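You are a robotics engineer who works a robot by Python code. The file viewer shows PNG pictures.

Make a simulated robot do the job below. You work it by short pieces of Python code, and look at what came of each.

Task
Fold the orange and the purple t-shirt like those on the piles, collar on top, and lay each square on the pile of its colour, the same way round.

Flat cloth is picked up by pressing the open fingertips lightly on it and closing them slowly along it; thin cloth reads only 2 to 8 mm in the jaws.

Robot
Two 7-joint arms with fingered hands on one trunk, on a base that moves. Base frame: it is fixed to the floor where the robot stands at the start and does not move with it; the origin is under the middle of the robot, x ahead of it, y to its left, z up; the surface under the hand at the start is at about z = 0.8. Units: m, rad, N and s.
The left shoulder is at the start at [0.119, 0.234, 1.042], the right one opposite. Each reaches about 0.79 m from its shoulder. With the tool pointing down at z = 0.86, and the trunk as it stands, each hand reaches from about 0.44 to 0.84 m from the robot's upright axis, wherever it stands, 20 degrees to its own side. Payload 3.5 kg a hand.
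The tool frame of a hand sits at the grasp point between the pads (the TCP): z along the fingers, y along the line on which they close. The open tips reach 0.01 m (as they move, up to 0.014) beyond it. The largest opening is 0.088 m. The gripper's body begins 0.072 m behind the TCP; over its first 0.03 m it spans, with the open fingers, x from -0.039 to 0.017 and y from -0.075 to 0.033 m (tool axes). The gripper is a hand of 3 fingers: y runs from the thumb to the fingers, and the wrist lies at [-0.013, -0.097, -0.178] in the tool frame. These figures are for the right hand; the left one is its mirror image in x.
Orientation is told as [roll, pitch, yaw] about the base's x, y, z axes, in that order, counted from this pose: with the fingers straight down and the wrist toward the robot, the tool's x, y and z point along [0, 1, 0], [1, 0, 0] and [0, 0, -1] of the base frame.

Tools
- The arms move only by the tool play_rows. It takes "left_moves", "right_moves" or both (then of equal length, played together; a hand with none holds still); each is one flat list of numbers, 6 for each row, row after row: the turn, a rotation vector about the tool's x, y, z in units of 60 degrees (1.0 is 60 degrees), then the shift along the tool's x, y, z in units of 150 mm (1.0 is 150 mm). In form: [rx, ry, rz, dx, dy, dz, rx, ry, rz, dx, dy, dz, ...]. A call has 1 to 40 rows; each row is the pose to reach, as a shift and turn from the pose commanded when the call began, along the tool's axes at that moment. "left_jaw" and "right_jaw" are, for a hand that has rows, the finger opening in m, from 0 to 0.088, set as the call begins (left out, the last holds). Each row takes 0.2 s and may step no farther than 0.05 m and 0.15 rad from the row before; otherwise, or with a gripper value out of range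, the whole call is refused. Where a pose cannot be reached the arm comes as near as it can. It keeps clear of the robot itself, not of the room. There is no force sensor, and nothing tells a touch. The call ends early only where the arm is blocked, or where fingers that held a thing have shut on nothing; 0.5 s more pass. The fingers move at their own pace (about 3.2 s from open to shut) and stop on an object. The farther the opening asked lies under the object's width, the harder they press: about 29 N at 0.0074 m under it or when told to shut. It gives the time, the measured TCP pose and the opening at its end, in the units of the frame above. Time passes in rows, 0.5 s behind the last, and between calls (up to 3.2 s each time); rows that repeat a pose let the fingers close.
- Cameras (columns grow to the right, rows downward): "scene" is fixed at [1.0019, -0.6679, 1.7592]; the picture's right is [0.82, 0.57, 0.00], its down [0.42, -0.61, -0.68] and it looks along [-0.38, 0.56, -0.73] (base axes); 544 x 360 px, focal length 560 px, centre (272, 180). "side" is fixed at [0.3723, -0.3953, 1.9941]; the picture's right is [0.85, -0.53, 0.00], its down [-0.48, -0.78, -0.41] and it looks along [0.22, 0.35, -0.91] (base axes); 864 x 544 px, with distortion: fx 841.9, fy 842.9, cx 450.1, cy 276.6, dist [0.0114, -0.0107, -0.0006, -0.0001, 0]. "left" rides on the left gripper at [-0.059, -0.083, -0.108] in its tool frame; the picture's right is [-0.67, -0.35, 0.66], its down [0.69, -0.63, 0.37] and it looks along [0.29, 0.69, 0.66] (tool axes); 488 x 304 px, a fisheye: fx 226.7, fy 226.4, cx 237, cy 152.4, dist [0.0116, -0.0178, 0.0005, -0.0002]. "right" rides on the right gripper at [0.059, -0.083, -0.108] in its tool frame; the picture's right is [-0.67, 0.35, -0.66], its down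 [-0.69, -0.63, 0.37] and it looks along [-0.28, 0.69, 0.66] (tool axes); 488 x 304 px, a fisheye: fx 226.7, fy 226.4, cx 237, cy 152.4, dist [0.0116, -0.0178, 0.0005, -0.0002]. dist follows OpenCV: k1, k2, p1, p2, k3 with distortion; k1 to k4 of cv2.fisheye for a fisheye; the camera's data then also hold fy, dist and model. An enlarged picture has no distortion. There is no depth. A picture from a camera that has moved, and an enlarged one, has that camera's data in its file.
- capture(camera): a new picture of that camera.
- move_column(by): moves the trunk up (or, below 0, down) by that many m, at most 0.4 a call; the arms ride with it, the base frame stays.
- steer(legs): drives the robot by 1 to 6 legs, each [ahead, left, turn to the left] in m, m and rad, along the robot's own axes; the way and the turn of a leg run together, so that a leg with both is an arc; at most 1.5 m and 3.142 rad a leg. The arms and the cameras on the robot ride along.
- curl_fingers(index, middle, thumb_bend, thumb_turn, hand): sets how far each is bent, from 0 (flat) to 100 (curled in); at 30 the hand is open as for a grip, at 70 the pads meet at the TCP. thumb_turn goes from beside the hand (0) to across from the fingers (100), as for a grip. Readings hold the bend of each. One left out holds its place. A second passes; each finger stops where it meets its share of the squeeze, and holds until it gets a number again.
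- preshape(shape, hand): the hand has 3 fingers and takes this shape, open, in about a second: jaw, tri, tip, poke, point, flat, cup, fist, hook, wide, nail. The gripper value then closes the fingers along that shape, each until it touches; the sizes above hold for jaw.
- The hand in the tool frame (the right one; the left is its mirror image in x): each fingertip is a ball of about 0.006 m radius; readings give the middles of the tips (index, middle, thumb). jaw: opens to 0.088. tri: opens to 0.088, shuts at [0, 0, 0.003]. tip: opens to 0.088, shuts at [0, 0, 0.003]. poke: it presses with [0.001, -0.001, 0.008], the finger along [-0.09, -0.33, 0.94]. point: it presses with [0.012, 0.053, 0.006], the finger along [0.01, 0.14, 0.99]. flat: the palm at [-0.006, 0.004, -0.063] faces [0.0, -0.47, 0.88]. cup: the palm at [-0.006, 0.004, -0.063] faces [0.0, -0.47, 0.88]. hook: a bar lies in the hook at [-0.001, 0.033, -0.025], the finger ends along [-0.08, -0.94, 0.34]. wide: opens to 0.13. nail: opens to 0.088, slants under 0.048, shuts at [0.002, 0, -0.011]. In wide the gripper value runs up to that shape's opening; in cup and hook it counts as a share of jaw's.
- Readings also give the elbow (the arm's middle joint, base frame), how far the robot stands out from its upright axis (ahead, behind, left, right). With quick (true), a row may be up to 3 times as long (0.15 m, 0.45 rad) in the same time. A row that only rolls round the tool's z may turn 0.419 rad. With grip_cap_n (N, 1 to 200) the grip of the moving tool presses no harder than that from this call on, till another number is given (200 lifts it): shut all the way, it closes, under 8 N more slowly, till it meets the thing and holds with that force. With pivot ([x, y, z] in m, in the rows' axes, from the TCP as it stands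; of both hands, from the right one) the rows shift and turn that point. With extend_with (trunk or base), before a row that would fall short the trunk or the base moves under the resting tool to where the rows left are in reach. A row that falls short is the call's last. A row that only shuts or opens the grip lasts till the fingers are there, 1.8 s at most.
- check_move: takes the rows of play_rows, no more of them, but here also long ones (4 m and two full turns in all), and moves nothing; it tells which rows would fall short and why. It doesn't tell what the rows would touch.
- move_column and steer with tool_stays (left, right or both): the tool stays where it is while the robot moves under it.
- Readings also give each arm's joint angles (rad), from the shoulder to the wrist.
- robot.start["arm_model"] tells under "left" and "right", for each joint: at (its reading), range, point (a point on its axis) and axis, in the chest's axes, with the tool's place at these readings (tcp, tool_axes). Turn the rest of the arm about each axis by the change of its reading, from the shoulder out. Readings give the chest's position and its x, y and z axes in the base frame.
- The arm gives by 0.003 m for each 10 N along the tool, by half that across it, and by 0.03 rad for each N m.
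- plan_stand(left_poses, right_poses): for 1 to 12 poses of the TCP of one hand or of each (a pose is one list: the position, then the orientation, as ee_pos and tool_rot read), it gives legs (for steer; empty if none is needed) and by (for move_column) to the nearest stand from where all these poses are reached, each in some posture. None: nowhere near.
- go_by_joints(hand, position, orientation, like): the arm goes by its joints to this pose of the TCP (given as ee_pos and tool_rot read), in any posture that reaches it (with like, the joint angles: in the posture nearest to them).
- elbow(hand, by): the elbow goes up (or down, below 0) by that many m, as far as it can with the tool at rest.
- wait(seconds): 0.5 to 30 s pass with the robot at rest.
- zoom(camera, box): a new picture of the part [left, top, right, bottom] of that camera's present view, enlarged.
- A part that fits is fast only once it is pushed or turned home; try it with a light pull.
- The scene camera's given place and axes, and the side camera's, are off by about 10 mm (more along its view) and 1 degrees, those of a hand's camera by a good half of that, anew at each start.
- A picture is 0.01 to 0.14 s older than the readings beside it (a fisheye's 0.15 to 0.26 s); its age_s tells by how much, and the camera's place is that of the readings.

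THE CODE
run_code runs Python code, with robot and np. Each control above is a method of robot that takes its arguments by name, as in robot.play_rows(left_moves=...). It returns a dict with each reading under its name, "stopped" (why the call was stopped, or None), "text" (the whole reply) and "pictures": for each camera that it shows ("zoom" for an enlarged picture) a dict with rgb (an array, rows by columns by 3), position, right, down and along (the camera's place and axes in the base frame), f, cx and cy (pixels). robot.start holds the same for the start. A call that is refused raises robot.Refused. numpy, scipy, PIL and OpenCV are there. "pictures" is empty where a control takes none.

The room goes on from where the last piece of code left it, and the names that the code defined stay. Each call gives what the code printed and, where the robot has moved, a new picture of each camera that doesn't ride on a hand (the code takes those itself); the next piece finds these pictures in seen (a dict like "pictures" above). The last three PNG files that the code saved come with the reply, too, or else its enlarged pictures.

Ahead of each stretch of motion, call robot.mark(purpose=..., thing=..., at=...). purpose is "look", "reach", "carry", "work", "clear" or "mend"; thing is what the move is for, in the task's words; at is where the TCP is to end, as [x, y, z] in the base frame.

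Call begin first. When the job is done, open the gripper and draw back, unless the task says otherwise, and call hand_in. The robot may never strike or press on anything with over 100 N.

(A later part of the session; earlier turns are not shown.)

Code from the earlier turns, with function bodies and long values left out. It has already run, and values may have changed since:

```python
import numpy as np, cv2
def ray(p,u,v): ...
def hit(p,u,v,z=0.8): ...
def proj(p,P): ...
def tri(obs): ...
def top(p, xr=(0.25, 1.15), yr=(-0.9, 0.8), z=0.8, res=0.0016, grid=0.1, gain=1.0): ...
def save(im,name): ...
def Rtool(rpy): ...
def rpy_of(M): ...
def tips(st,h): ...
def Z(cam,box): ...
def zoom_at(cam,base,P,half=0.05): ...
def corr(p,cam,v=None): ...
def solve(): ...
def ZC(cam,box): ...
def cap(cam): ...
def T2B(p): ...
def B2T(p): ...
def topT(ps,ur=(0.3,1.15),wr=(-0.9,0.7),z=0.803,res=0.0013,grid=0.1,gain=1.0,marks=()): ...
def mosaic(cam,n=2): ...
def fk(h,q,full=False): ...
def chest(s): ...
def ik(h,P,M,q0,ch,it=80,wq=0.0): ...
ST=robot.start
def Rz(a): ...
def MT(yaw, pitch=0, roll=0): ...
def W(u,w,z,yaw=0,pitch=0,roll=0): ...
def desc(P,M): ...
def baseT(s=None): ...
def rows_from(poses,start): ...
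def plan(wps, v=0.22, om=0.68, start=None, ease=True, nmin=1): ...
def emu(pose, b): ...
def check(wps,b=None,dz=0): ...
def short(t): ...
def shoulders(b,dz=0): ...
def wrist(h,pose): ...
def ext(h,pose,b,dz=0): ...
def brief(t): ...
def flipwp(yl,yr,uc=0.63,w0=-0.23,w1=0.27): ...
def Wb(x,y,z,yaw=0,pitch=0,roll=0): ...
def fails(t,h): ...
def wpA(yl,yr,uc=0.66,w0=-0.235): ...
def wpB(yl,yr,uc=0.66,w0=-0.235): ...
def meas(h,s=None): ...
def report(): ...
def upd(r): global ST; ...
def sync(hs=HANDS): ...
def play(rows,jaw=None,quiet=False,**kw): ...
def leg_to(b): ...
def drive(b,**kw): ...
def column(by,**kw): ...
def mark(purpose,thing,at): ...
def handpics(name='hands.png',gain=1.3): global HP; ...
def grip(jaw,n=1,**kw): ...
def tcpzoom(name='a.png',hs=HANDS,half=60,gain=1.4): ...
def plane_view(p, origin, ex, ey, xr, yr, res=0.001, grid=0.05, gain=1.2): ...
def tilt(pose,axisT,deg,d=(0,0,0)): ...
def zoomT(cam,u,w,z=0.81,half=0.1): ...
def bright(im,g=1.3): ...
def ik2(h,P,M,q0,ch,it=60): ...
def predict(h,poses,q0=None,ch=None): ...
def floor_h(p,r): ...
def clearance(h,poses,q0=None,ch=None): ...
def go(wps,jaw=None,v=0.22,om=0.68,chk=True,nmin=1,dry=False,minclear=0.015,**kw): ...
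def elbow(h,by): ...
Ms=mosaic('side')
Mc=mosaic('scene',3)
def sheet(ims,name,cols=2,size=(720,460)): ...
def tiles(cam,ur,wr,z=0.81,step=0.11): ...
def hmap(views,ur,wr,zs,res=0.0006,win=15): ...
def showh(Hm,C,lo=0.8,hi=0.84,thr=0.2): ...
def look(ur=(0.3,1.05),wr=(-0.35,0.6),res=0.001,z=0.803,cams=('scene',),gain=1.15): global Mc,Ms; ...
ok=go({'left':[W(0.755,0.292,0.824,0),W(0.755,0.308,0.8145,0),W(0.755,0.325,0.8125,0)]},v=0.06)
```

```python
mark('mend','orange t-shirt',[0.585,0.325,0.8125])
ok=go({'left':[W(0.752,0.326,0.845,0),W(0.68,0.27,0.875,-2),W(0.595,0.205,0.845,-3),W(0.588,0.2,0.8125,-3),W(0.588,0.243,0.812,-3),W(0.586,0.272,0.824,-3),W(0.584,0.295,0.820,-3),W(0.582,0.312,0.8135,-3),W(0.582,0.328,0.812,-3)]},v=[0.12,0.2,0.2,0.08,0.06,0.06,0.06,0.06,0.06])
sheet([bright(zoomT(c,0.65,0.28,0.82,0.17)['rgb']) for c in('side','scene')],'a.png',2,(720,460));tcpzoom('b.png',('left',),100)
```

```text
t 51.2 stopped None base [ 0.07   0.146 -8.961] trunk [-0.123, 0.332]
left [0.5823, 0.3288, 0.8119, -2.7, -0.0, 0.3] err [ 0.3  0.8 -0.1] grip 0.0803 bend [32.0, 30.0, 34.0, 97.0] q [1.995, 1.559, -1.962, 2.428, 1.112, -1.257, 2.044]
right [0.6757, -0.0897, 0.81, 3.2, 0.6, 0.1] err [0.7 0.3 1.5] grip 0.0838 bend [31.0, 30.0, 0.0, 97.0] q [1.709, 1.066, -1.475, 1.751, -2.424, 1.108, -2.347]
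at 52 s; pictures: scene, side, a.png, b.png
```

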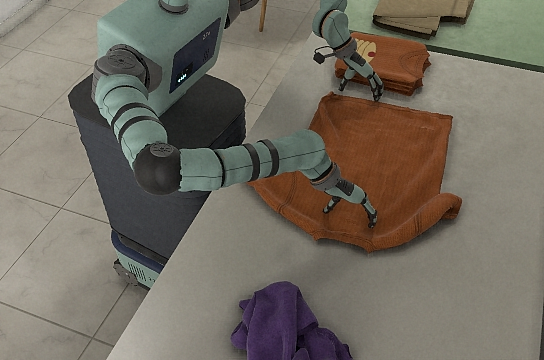

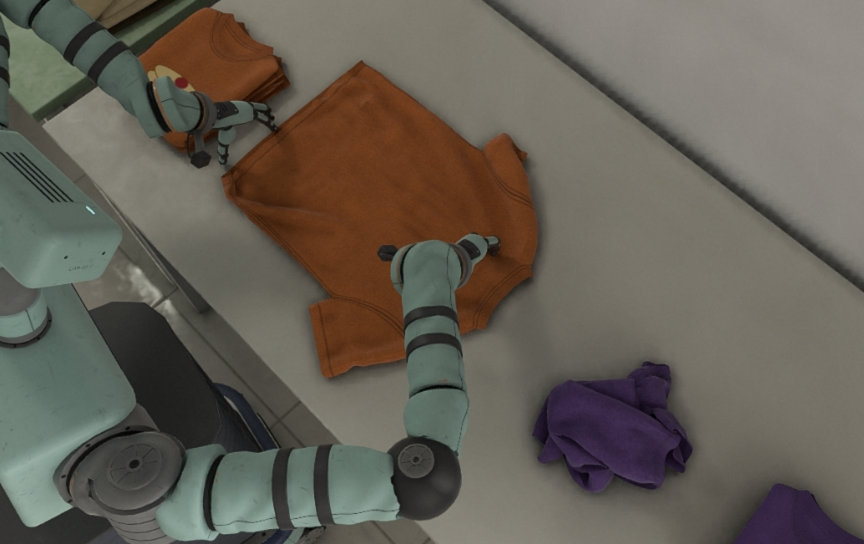

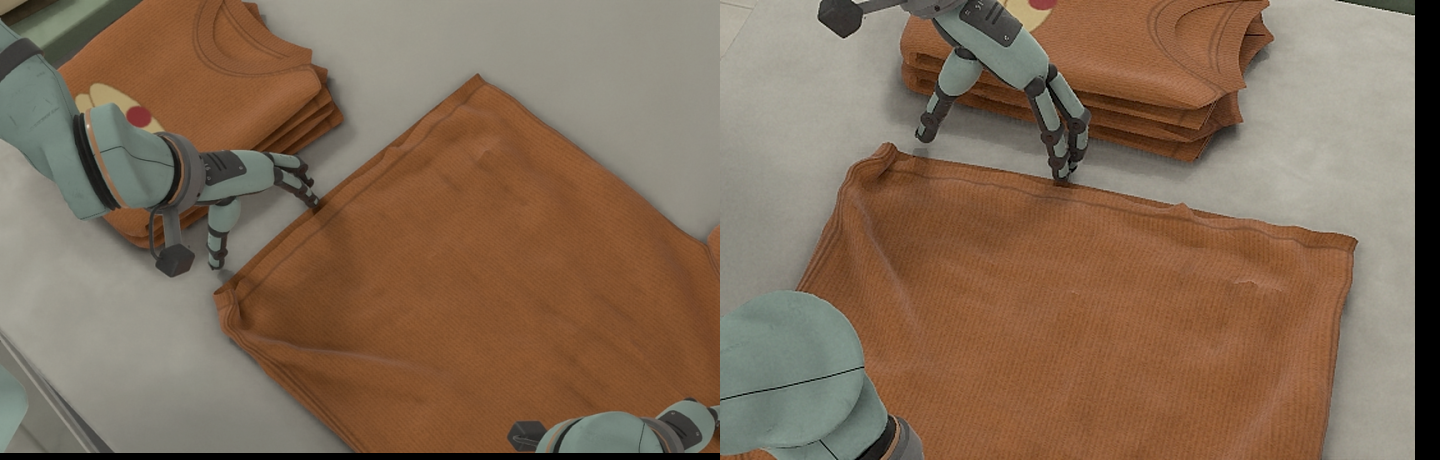

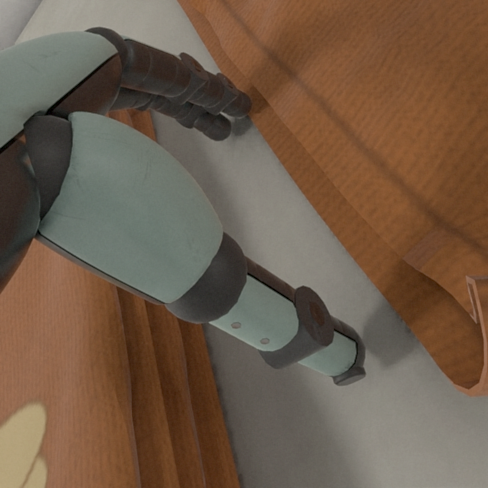

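```python
mark('reach','orange t-shirt',[0.80,0.30,0.92])
ok=go({'left':[W(0.583,0.329,0.85,-3),W(0.70,0.20,0.95,-18,5)],'right':[W(0.675,-0.09,0.85,3),W(0.70,-0.15,0.95,0,5)]},jaw={'left':0.045,'right':0.045},v=[0.12,0.22])
if ok: drive((0.085,0.09,7))
look((0.33,1.0),(-0.25,0.42),0.0008,cams=('scene','side'))
```

```text
t 54.9 stopped None base [ 0.07   0.146 -8.961] trunk [-0.123, 0.332]
left [0.7006, 0.1998, 0.9495, -17.8, 5.1, 0.2] err [ 0.6 -0.2 -0.5] grip 0.0448 bend [50.0, 49.0, 50.0, 100.0] q [2.199, 1.211, -1.737, 1.895, 1.569, -1.136, 1.485]
right [0.7007, -0.149, 0.9485, 0.2, 5.0, -0.1] err [ 0.7  1.  -1.5] grip 0.0435 bend [50.0, 50.0, 50.0, 100.0] q [1.901, 1.218, -1.403, 1.658, -2.185, 1.196, -2.623]
t 56.3 stopped None base [0.086 0.093 7.082] trunk [-0.122, 0.332]
left [0.6768, 0.3161, 0.9499, -1.7, 5.2, 0.2] err [0. 0. 0.] grip 0.0448 bend [50.0, 49.0, 50.0, 100.0] q [2.199, 1.211, -1.737, 1.897, 1.567, -1.134, 1.485]
right [0.7735, -0.0192, 0.9491, 16.3, 5.1, -0.1] err [0. 0. 0.] grip 0.0435 bend [50.0, 50.0, 50.0, 100.0] q [1.902, 1.22, -1.403, 1.658, -2.185, 1.196, -2.623]
at 56 s; pictures: scene, side, t_side.png, t_scene.png
```

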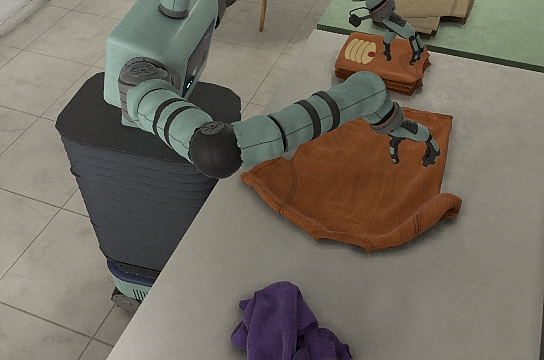

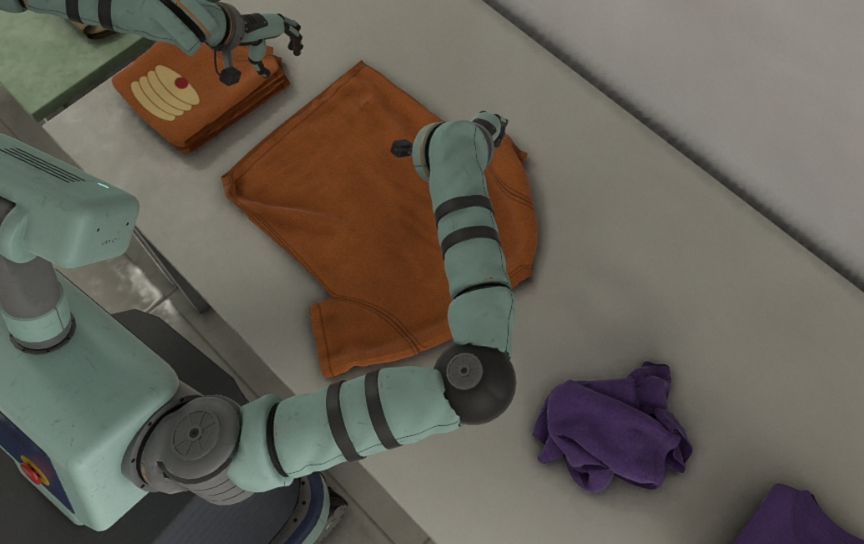

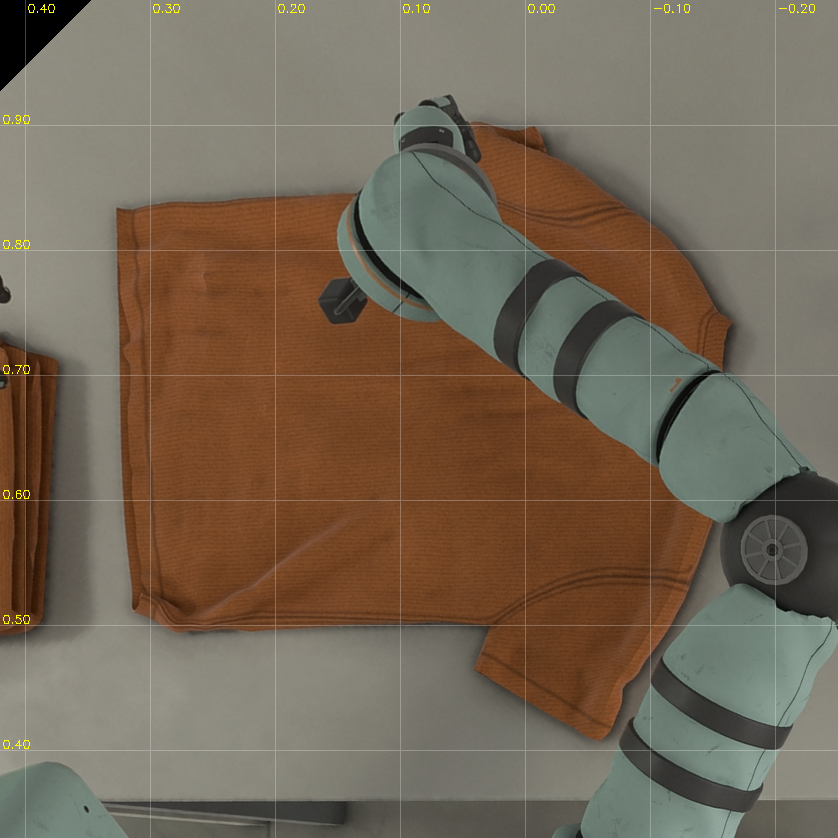

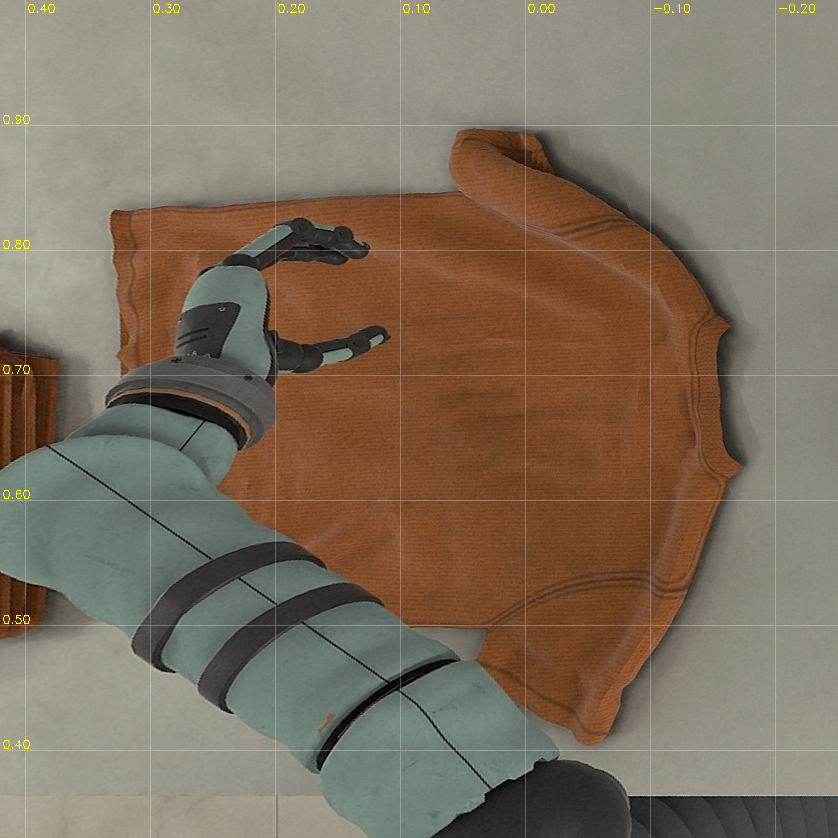

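```python
zs={c:zoomT(c,0.87,0.0,0.81,0.06) for c in('side','scene','right')}
sheet([bright(z['rgb']) for z in zs.values()],'a.png',3,(540,488))
save(np.vstack([np.hstack([topT(zs[c],(0.81,0.93),(-0.07,0.08),z=z,res=0.0004,grid=0.02,gain=1.3) for c in zs]) for z in(0.812,0.825)]),'b.png')
```

```text
at 56 s; pictures: a.png, b.png
```

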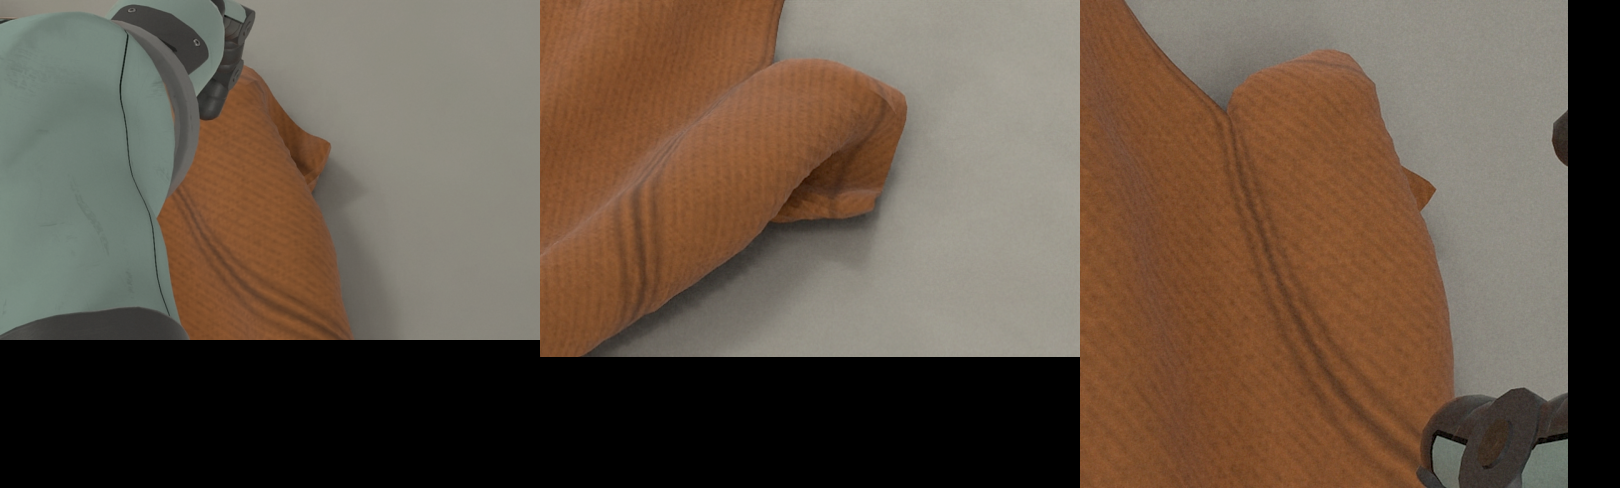

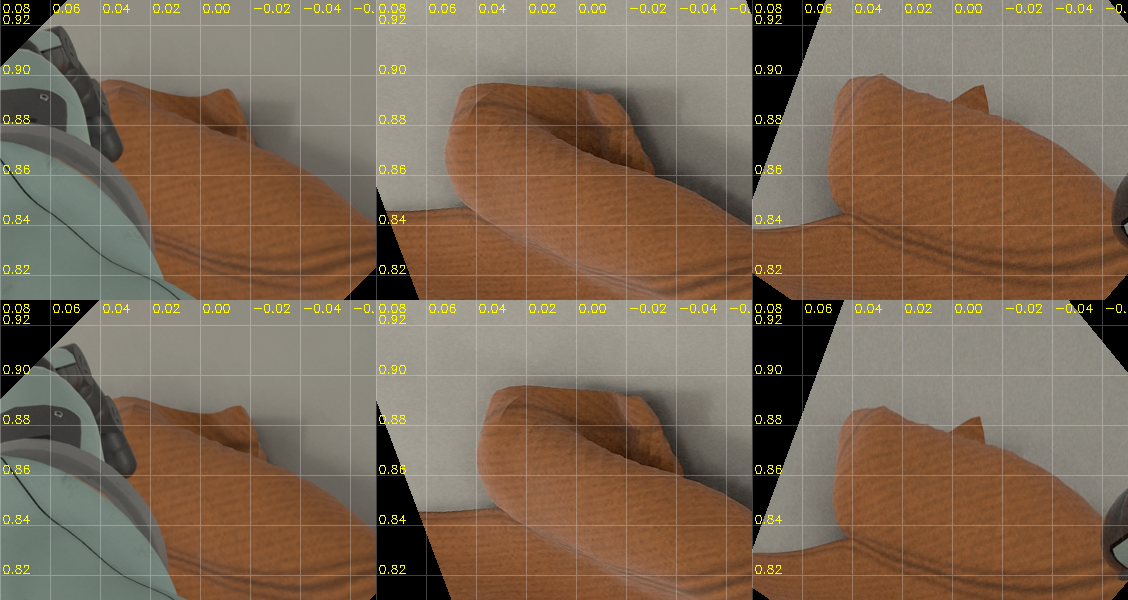

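```python
mark('reach','orange t-shirt',[0.883,-0.008,0.808])
def Wt(u,w,z,yaw,lean=0,side=0):
    # lean>0: fingers point away from the table's front edge (+u); side>0: fingers point to +w
    p=tilt(W(u,w,z,yaw),[0,1,0],-lean);return tilt(p,[1,0,0],side)
print(B2T(Wt(0,0,0,50,7,0)[1][:,2]),B2T(Wt(0,0,0,50,0,7)[1][:,2]))
wp={'left':[Wt(0.80,0.306,0.88,0,2),Wt(0.821,0.305,0.83,0),Wt(0.821,0.305,0.8078,0)],'right':[Wt(0.87,-0.016,0.89,44,10),Wt(0.888,-0.011,0.835,50,9),Wt(0.883,-0.008,0.8078,50,7)]}
ok=go(wp,jaw={'left':0.031,'right':0.029},v=[0.2,0.14,0.05])
print(ST['left_fingertips'],ST['right_fingertips'])
tcpzoom(half=55)
save(bright(zoomT('scene',0.87,0.0,0.81,0.05)['rgb']),'b.png')
```

```text
[ 1.21869343e-01  3.46944695e-18 -9.92546152e-01] [-3.46944695e-18  1.21869343e-01 -9.92546152e-01]
10 right hand would fall short: row 3, 4, 5, 6, 7, 8, 9, 10 (row 3: joint 7 at its end (1 is at the shoulder); short by 0.015 m and 0.07 rad; another posture of the arm reaches the last pose; with extend_with the robot looks for a pl
NOT MOVED
[[-0.0049, 0.0281, 0.0026], [0.0088, 0.0286, 0.0036], [0.0003, -0.0289, 0.0025]] [[0.0049, 0.0279, 0.0028], [-0.009, 0.0279, 0.0031], [0.0001, -0.0293, 0.0029]]
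at 56 s; pictures: scene, side, a.png, b.png
```

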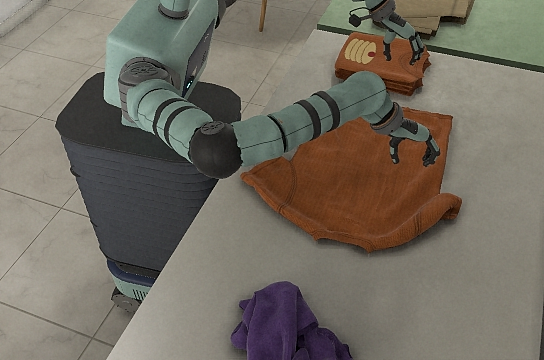

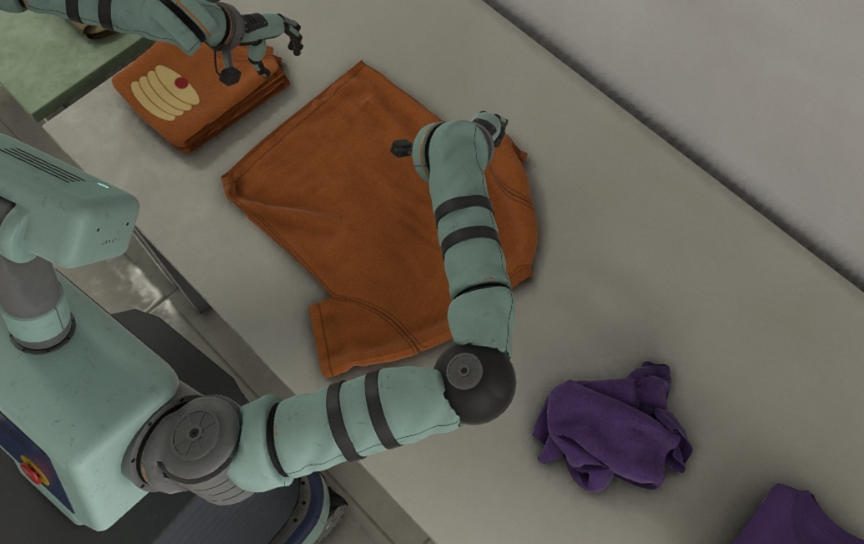

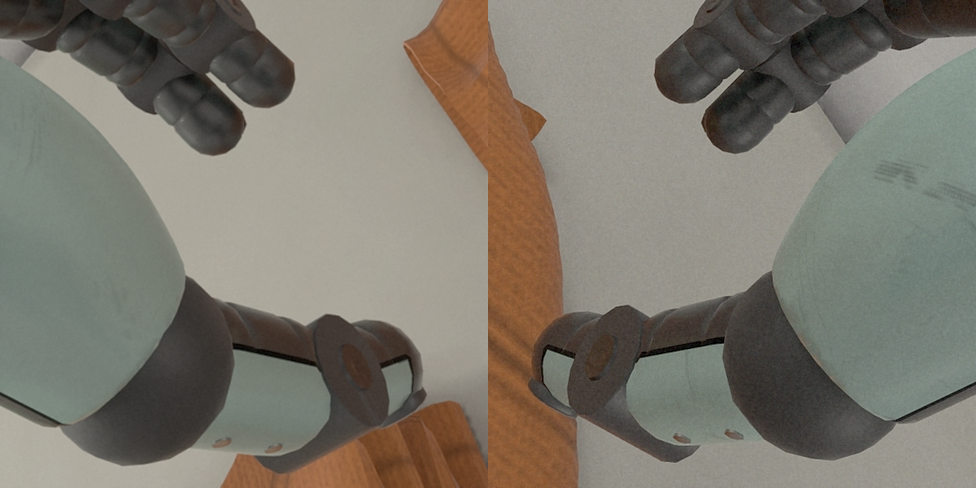

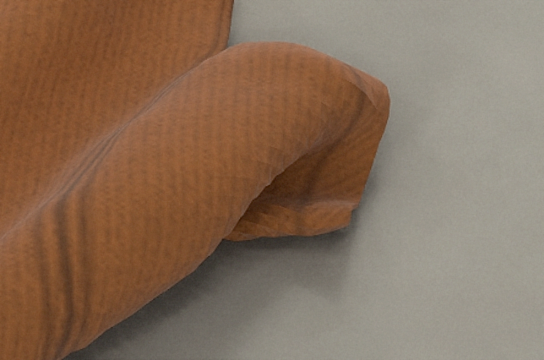

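```python
q=np.array(ST['right_joint angles']);ch=chest(ST)
qf=q.copy();qf[4]+=np.pi;qf[5]*=-1;qf[6]+=np.pi
tgt=Wt(0.84,-0.02,0.97,35,10)
q2,e=ik('right',*tgt,qf,ch);print(qf.round(2),q2.round(2),e)
for f in np.linspace(0,1,11):
    P,M,pts,_=fk('right',q+(q2-q)*f,True);P=ch[0]+ch[1]@P;M=ch[1]@M
    print(B2T(P).round(3),'cam',B2T(P+M@[0.059,-0.083,-0.108]).round(3),'wrist',B2T(ch[0]+ch[1]@pts[5]).round(2))
```

```text
[ 1.9   1.22 -1.4   1.66  0.96 -1.2   0.52] [ 1.84  1.07 -1.29  1.24  1.82 -1.06  0.41] 9.972658964700474e-05
[ 0.77  -0.021  0.953] cam [0.664 0.01  1.053] wrist [ 0.66 -0.06  1.12]
[0.749 0.045 0.971] cam [0.673 0.032 1.098] wrist [ 0.67 -0.07  1.12]
[0.742 0.094 1.018] cam [0.697 0.031 1.145] wrist [ 0.68 -0.07  1.13]
[0.756 0.117 1.08 ] cam [0.735 0.006 1.177] wrist [ 0.69 -0.07  1.13]
[0.792 0.108 1.135] cam [ 0.774 -0.032  1.18 ] wrist [ 0.7  -0.07  1.13]
[0.839 0.074 1.164] cam [ 0.801 -0.069  1.155] wrist [ 0.7  -0.07  1.13]
[0.883 0.029 1.158] cam [ 0.809 -0.091  1.111] wrist [ 0.71 -0.08  1.13]
[ 0.91  -0.012  1.12 ] cam [ 0.795 -0.091  1.068] wrist [ 0.72 -0.08  1.13]
[ 0.911 -0.036  1.064] cam [ 0.769 -0.072  1.041] wrist [ 0.72 -0.08  1.13]
[ 0.885 -0.038  1.008] cam [ 0.74  -0.045  1.039] wrist [ 0.73 -0.08  1.13]
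[ 0.84 -0.02  0.97] cam [ 0.721 -0.019  1.059] wrist [ 0.74 -0.09  1.13]
at 56 s; pictures: none, as the robot has not moved
```

```python
def byjoints(h,pose,like):
    r=robot.go_by_joints(hand=h,position=[float(x) for x in pose[0]],orientation=[float(x) for x in rpy_of(pose[1])],like=[float(x) for x in like]);upd(r);sync([h])
    if r['stopped']: print(r['text'])
    report()
tgt=Wt(0.865,-0.018,0.92,42,10)
q2,e=ik('right',*tgt,qf,ch);print(q2.round(2))
mark('reach','orange t-shirt',[0.883,-0.008,0.808])
byjoints('right',tgt,q2)
wp={'left':[Wt(0.80,0.306,0.88,0,2),Wt(0.821,0.305,0.83,0),Wt(0.821,0.305,0.8078,0)],'right':[Wt(0.882,-0.014,0.87,48,10),Wt(0.888,-0.011,0.835,50,9),Wt(0.883,-0.008,0.8078,50,7)]}
ok=go(wp,jaw={'left':0.031,'right':0.029},v=[0.2,0.14,0.05])
print(ST['left_fingertips'],ST['right_fingertips'])
tcpzoom(half=55)
save(bright(zoomT('scene',0.87,0.0,0.81,0.05)['rgb']),'b.png')
```

```text
[ 1.77  0.96 -1.29  1.04  1.93 -0.97  0.07]
t 60.4 stopped None base [0.086 0.093 7.082] trunk [-0.122, 0.332]
left [0.6775, 0.3154, 0.9493, -1.7, 5.1, 0.2] err [ 0.8 -0.7 -0.6] grip 0.0448 bend [50.0, 49.0, 50.0, 100.0] q [2.197, 1.211, -1.737, 1.897, 1.567, -1.134, 1.487]
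right [0.866, -0.0184, 0.9195, 42.5, 7.2, -6.6] err [0. 0. 0.] grip 0.0435 bend [50.0, 50.0, 50.0, 100.0] q [1.745, 0.969, -1.227, 1.066, 1.89, -1.007, 0.101]
t 63.0 stopped None base [0.086 0.093 7.082] trunk [-0.122, 0.332]
left [0.8217, 0.304, 0.8108, -0.1, -0.0, 0.0] err [ 0.7 -1.   3. ] grip 0.0304 bend [56.0, 56.0, 56.0, 100.0] q [1.857, 0.67, -1.686, 0.97, 1.667, -0.901, 0.988]
right [0.8832, -0.0081, 0.8111, 50.2, 4.6, -5.7] err [ 0.2 -0.1  3.3] grip 0.0282 bend [57.0, 57.0, 57.0, 100.0] q [1.59, 0.712, -1.094, 0.672, 1.991, -0.991, -0.367]
[[-0.0043, 0.0213, 0.0031], [0.009, 0.0216, 0.0027], [-0.0001, -0.0208, 0.0019]] [[0.0058, 0.0201, 0.0044], [-0.0088, 0.0196, 0.0027], [-0.0019, -0.0186, 0.0021]]
at 63 s; pictures: scene, side, a.png, b.png
```

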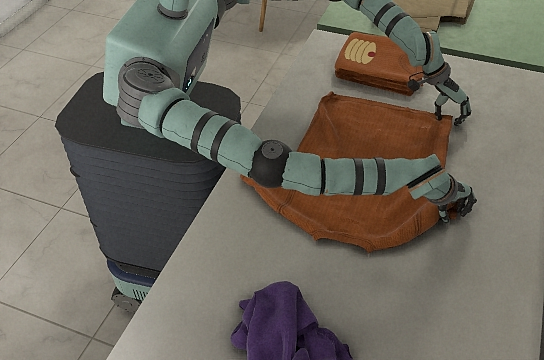

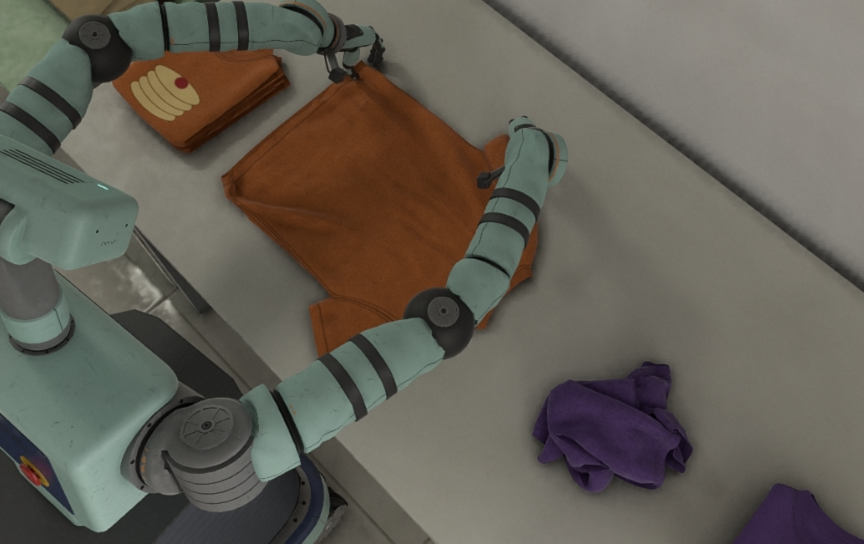

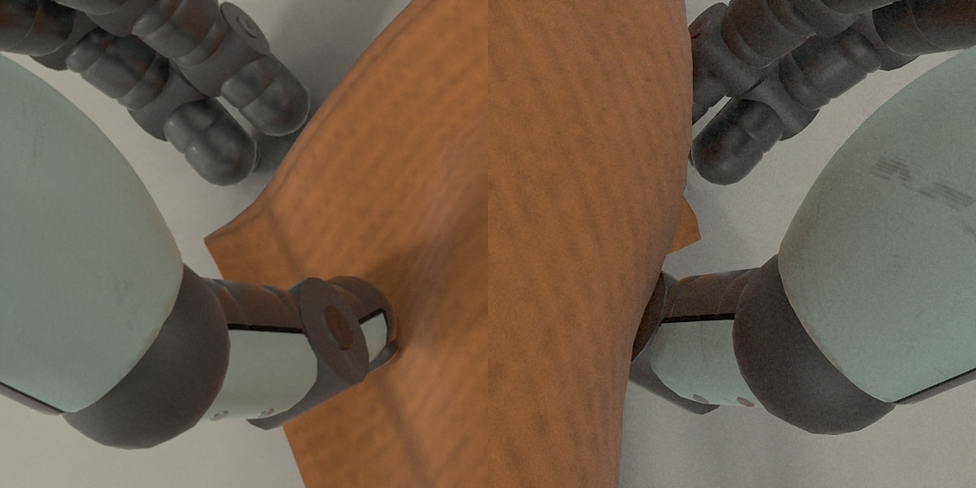

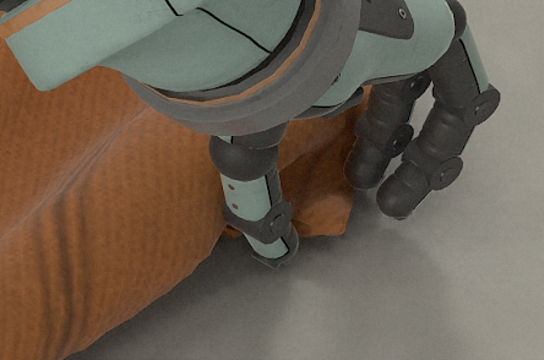

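```python
grip({'left':0.0,'right':0.0})
print(ST['left_fingertips'],ST['right_fingertips'])
tcpzoom(half=55)
sheet([bright(zoomT('scene',0.87,0.0,0.81,0.05)['rgb']),bright(zoomT('scene',0.82,0.3,0.81,0.05)['rgb'])],'b.png')
```

```text
t 65.3 stopped None base [0.086 0.093 7.082] trunk [-0.122, 0.332]
left [0.8214, 0.3044, 0.8109, -0.1, -0.0, 0.0] err [ 0.4 -0.6  3.1] grip 0.0 bend [70.0, 71.0, 69.0, 100.0] q [1.857, 0.67, -1.686, 0.972, 1.665, -0.899, 0.99]
right [0.8827, -0.0077, 0.8105, 50.2, 4.7, -5.6] err [-0.3  0.3  2.7] grip 0.0 bend [70.0, 73.0, 70.0, 100.0] q [1.588, 0.714, -1.094, 0.674, 1.991, -0.99, -0.365]
[[-0.0048, 0.0033, 0.0045], [0.0077, 0.0031, 0.0027], [0.0001, -0.0079, 0.0037]] [[0.0059, 0.0009, 0.0033], [-0.0099, -0.0031, 0.0028], [-0.0021, -0.006, 0.0036]]
at 65 s; pictures: scene, side, a.png, b.png
```

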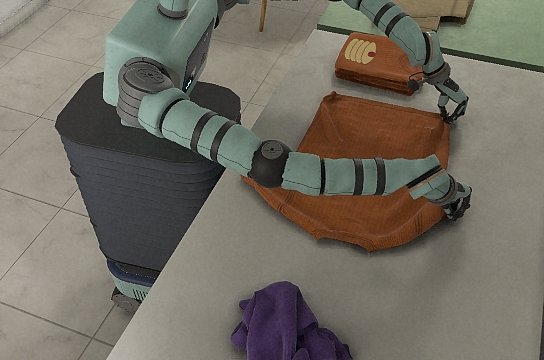

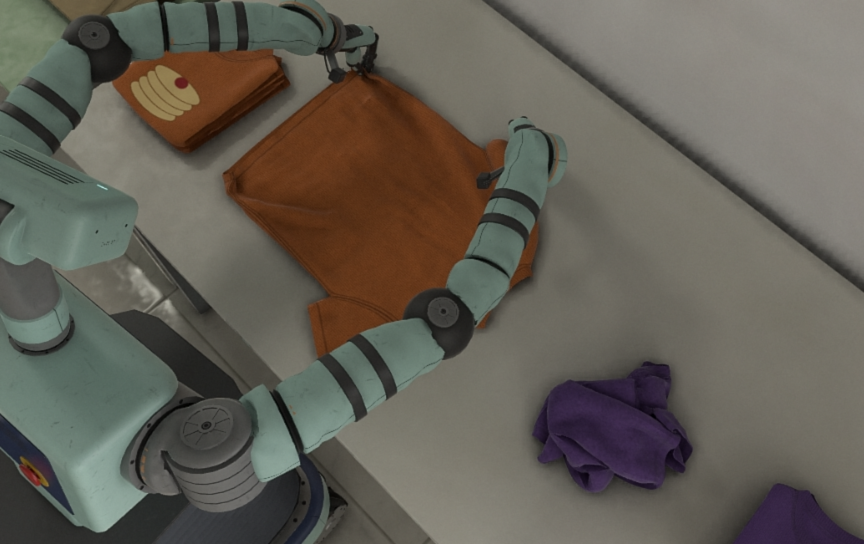

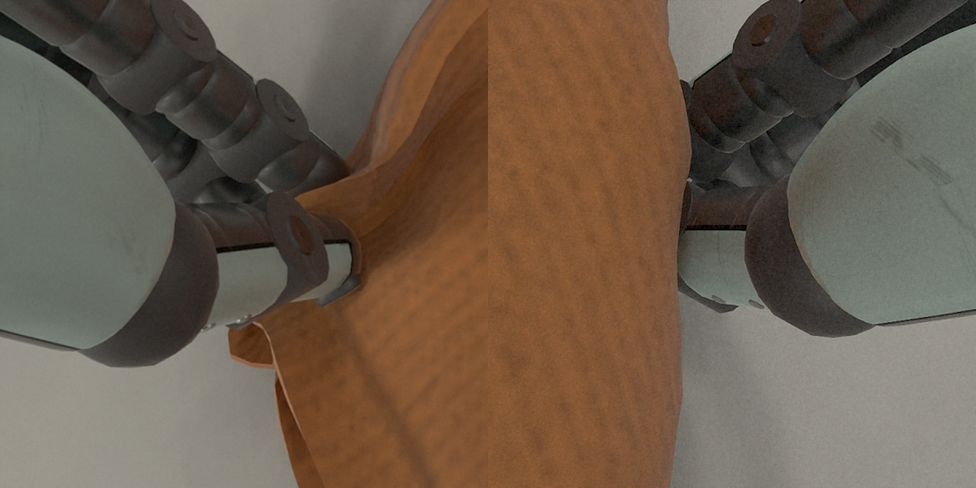

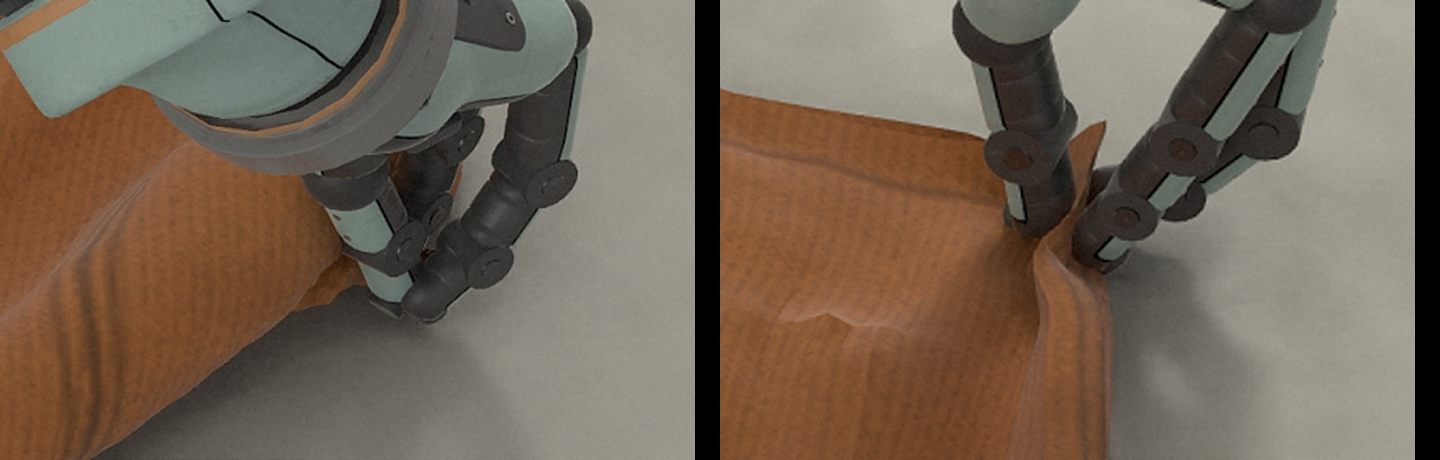

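```python
mark('work','orange t-shirt',[0.94,-0.035,0.84])
wp={'right':[Wt(0.889,-0.012,0.817,46,12),Wt(0.915,-0.025,0.826,36,22),Wt(0.94,-0.035,0.84,28,32)]}
ok=go(wp,v=0.07,om=0.4)
tcpzoom(half=80,hs=('right',))
sheet([bright(zoomT('scene',0.87,-0.02,0.81,0.11)['rgb']),bright(zoomT('side',0.87,-0.02,0.81,0.11)['rgb'])],'b.png')
```

```text
t 68.1 stopped None base [0.086 0.093 7.082] trunk [-0.122, 0.332]
left [0.8223, 0.3043, 0.8109, -0.1, 0.1, -0.0] err [ 1.3 -0.7  3.1] grip 0.0 bend [70.0, 71.0, 69.0, 100.0] q [1.861, 0.674, -1.688, 0.981, 1.662, -0.899, 0.995]
right [0.9393, -0.0344, 0.8411, 31.9, 28.2, -16.2] err [-0.7  0.6  1.1] grip 0.0 bend [70.0, 73.0, 70.0, 100.0] q [1.52, 0.85, -1.213, 0.981, 0.873, -0.419, 0.635]
at 68 s; pictures: scene, side, a.png, b.png
```

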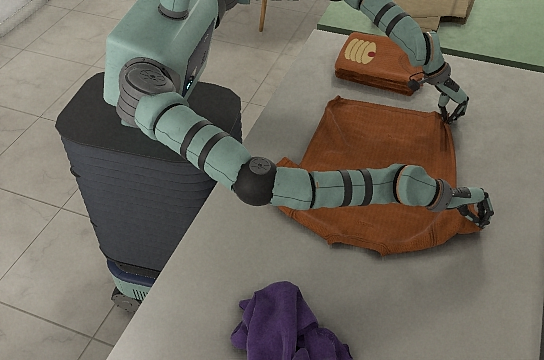

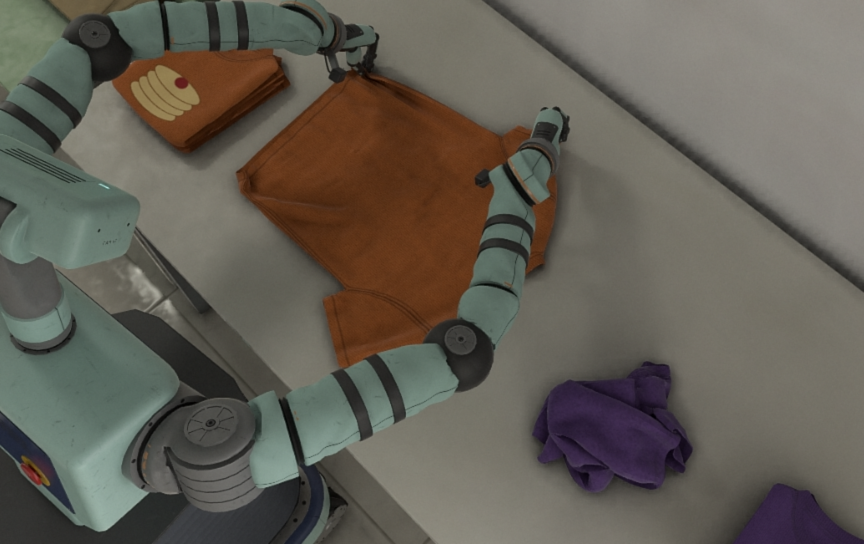

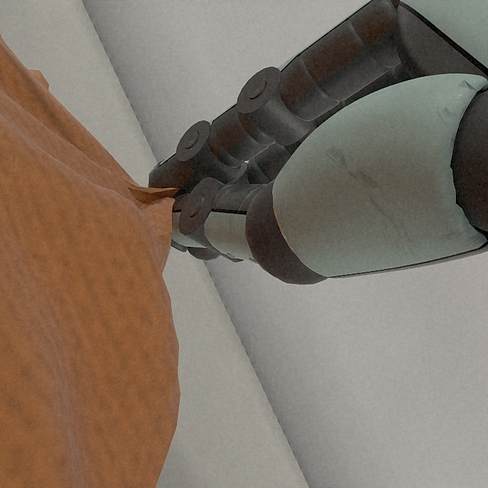

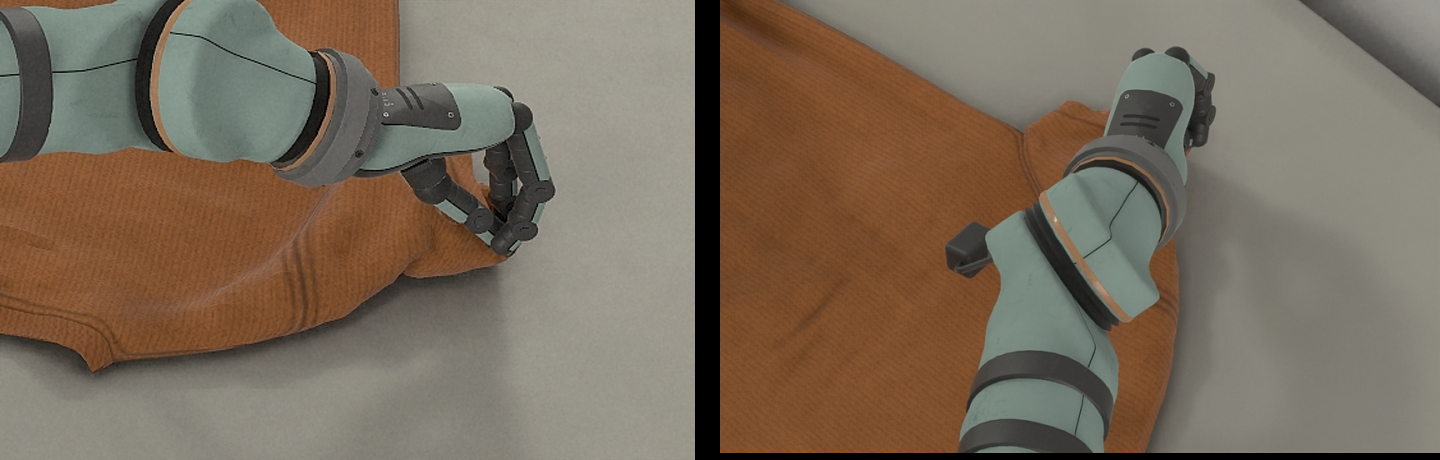

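```python
look((0.36,1.03),(-0.25,0.42),0.0008,cams=('scene','side'));handpics()
```

```text
at 68 s; pictures: t_side.png, t_scene.png, hands.png
```

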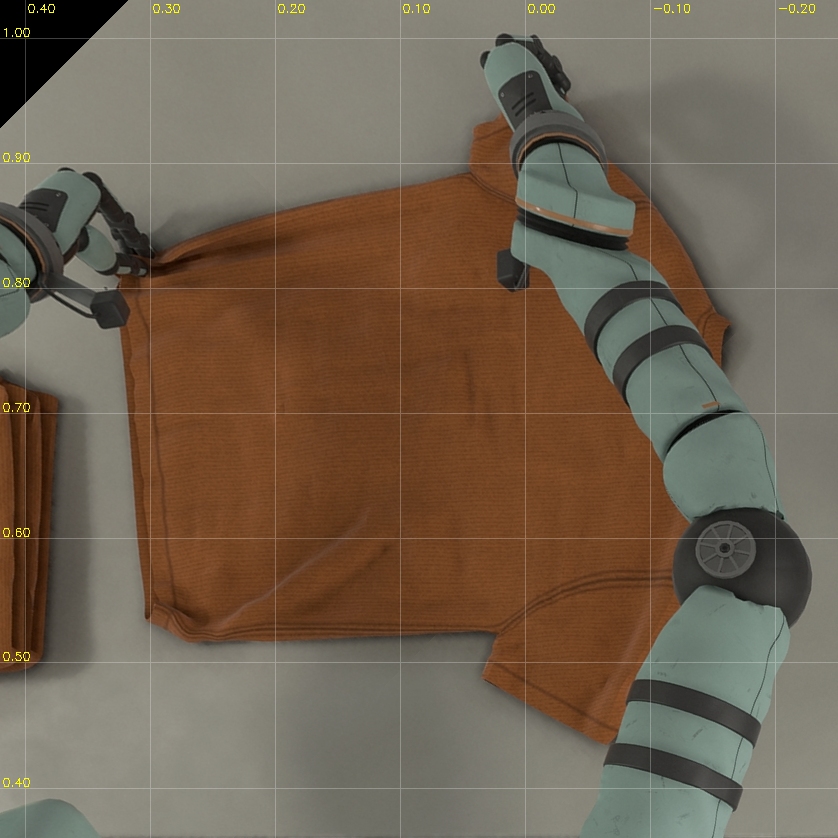

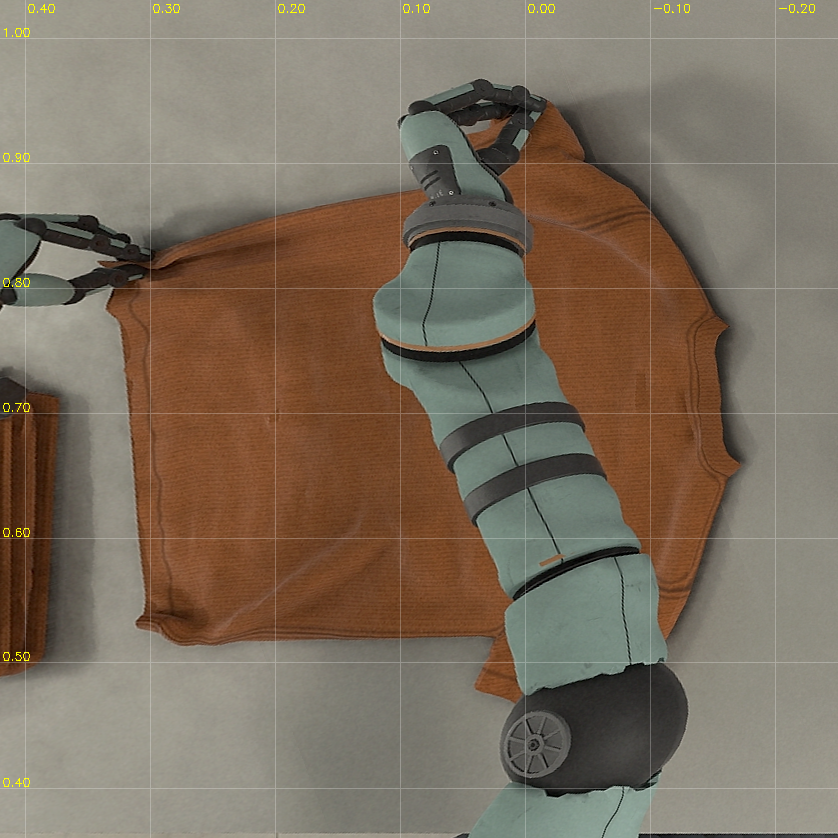

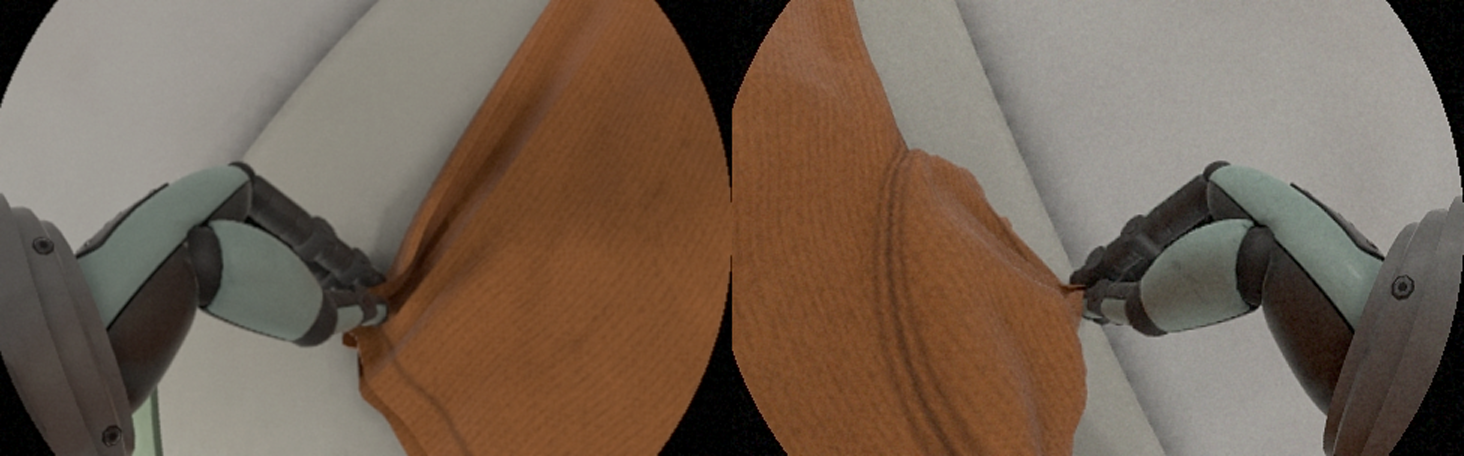

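```python
mark('work','orange t-shirt',[0.645,-0.045,0.84])
wp={'left':[Wt(0.826,0.305,0.835,-3,6),Wt(0.812,0.304,0.860,-8,14),Wt(0.785,0.303,0.868,-14,22)],
    'right':[Wt(0.935,-0.038,0.895,28,30),Wt(0.88,-0.043,0.96,30,26),Wt(0.79,-0.047,0.982,34,22)]}
ok=go(wp,v=0.14,om=0.5)
sheet([bright(zoomT('scene',0.76,0.05,0.85,0.2)['rgb']),bright(zoomT('side',0.76,0.08,0.85,0.2)['rgb'])],'b.png')
handpics()
```

```text
t 71.2 stopped None base [0.086 0.093 7.082] trunk [-0.122, 0.332]
left [0.786, 0.302, 0.8683, -14.9, 21.4, 5.6] err [ 1.  -1.   0.3] grip 0.0 bend [70.0, 71.0, 69.0, 100.0] q [1.85, 1.004, -1.644, 1.585, 0.867, -0.73, 1.417]
right [0.7888, -0.0467, 0.9825, 35.7, 18.4, -12.7] err [-1.2  0.3  0.5] grip 0.0 bend [70.0, 73.0, 70.0, 100.0] q [1.752, 1.354, -1.229, 1.754, 1.403, -0.937, 0.756]
at 72 s; pictures: scene, side, b.png, hands.png
```

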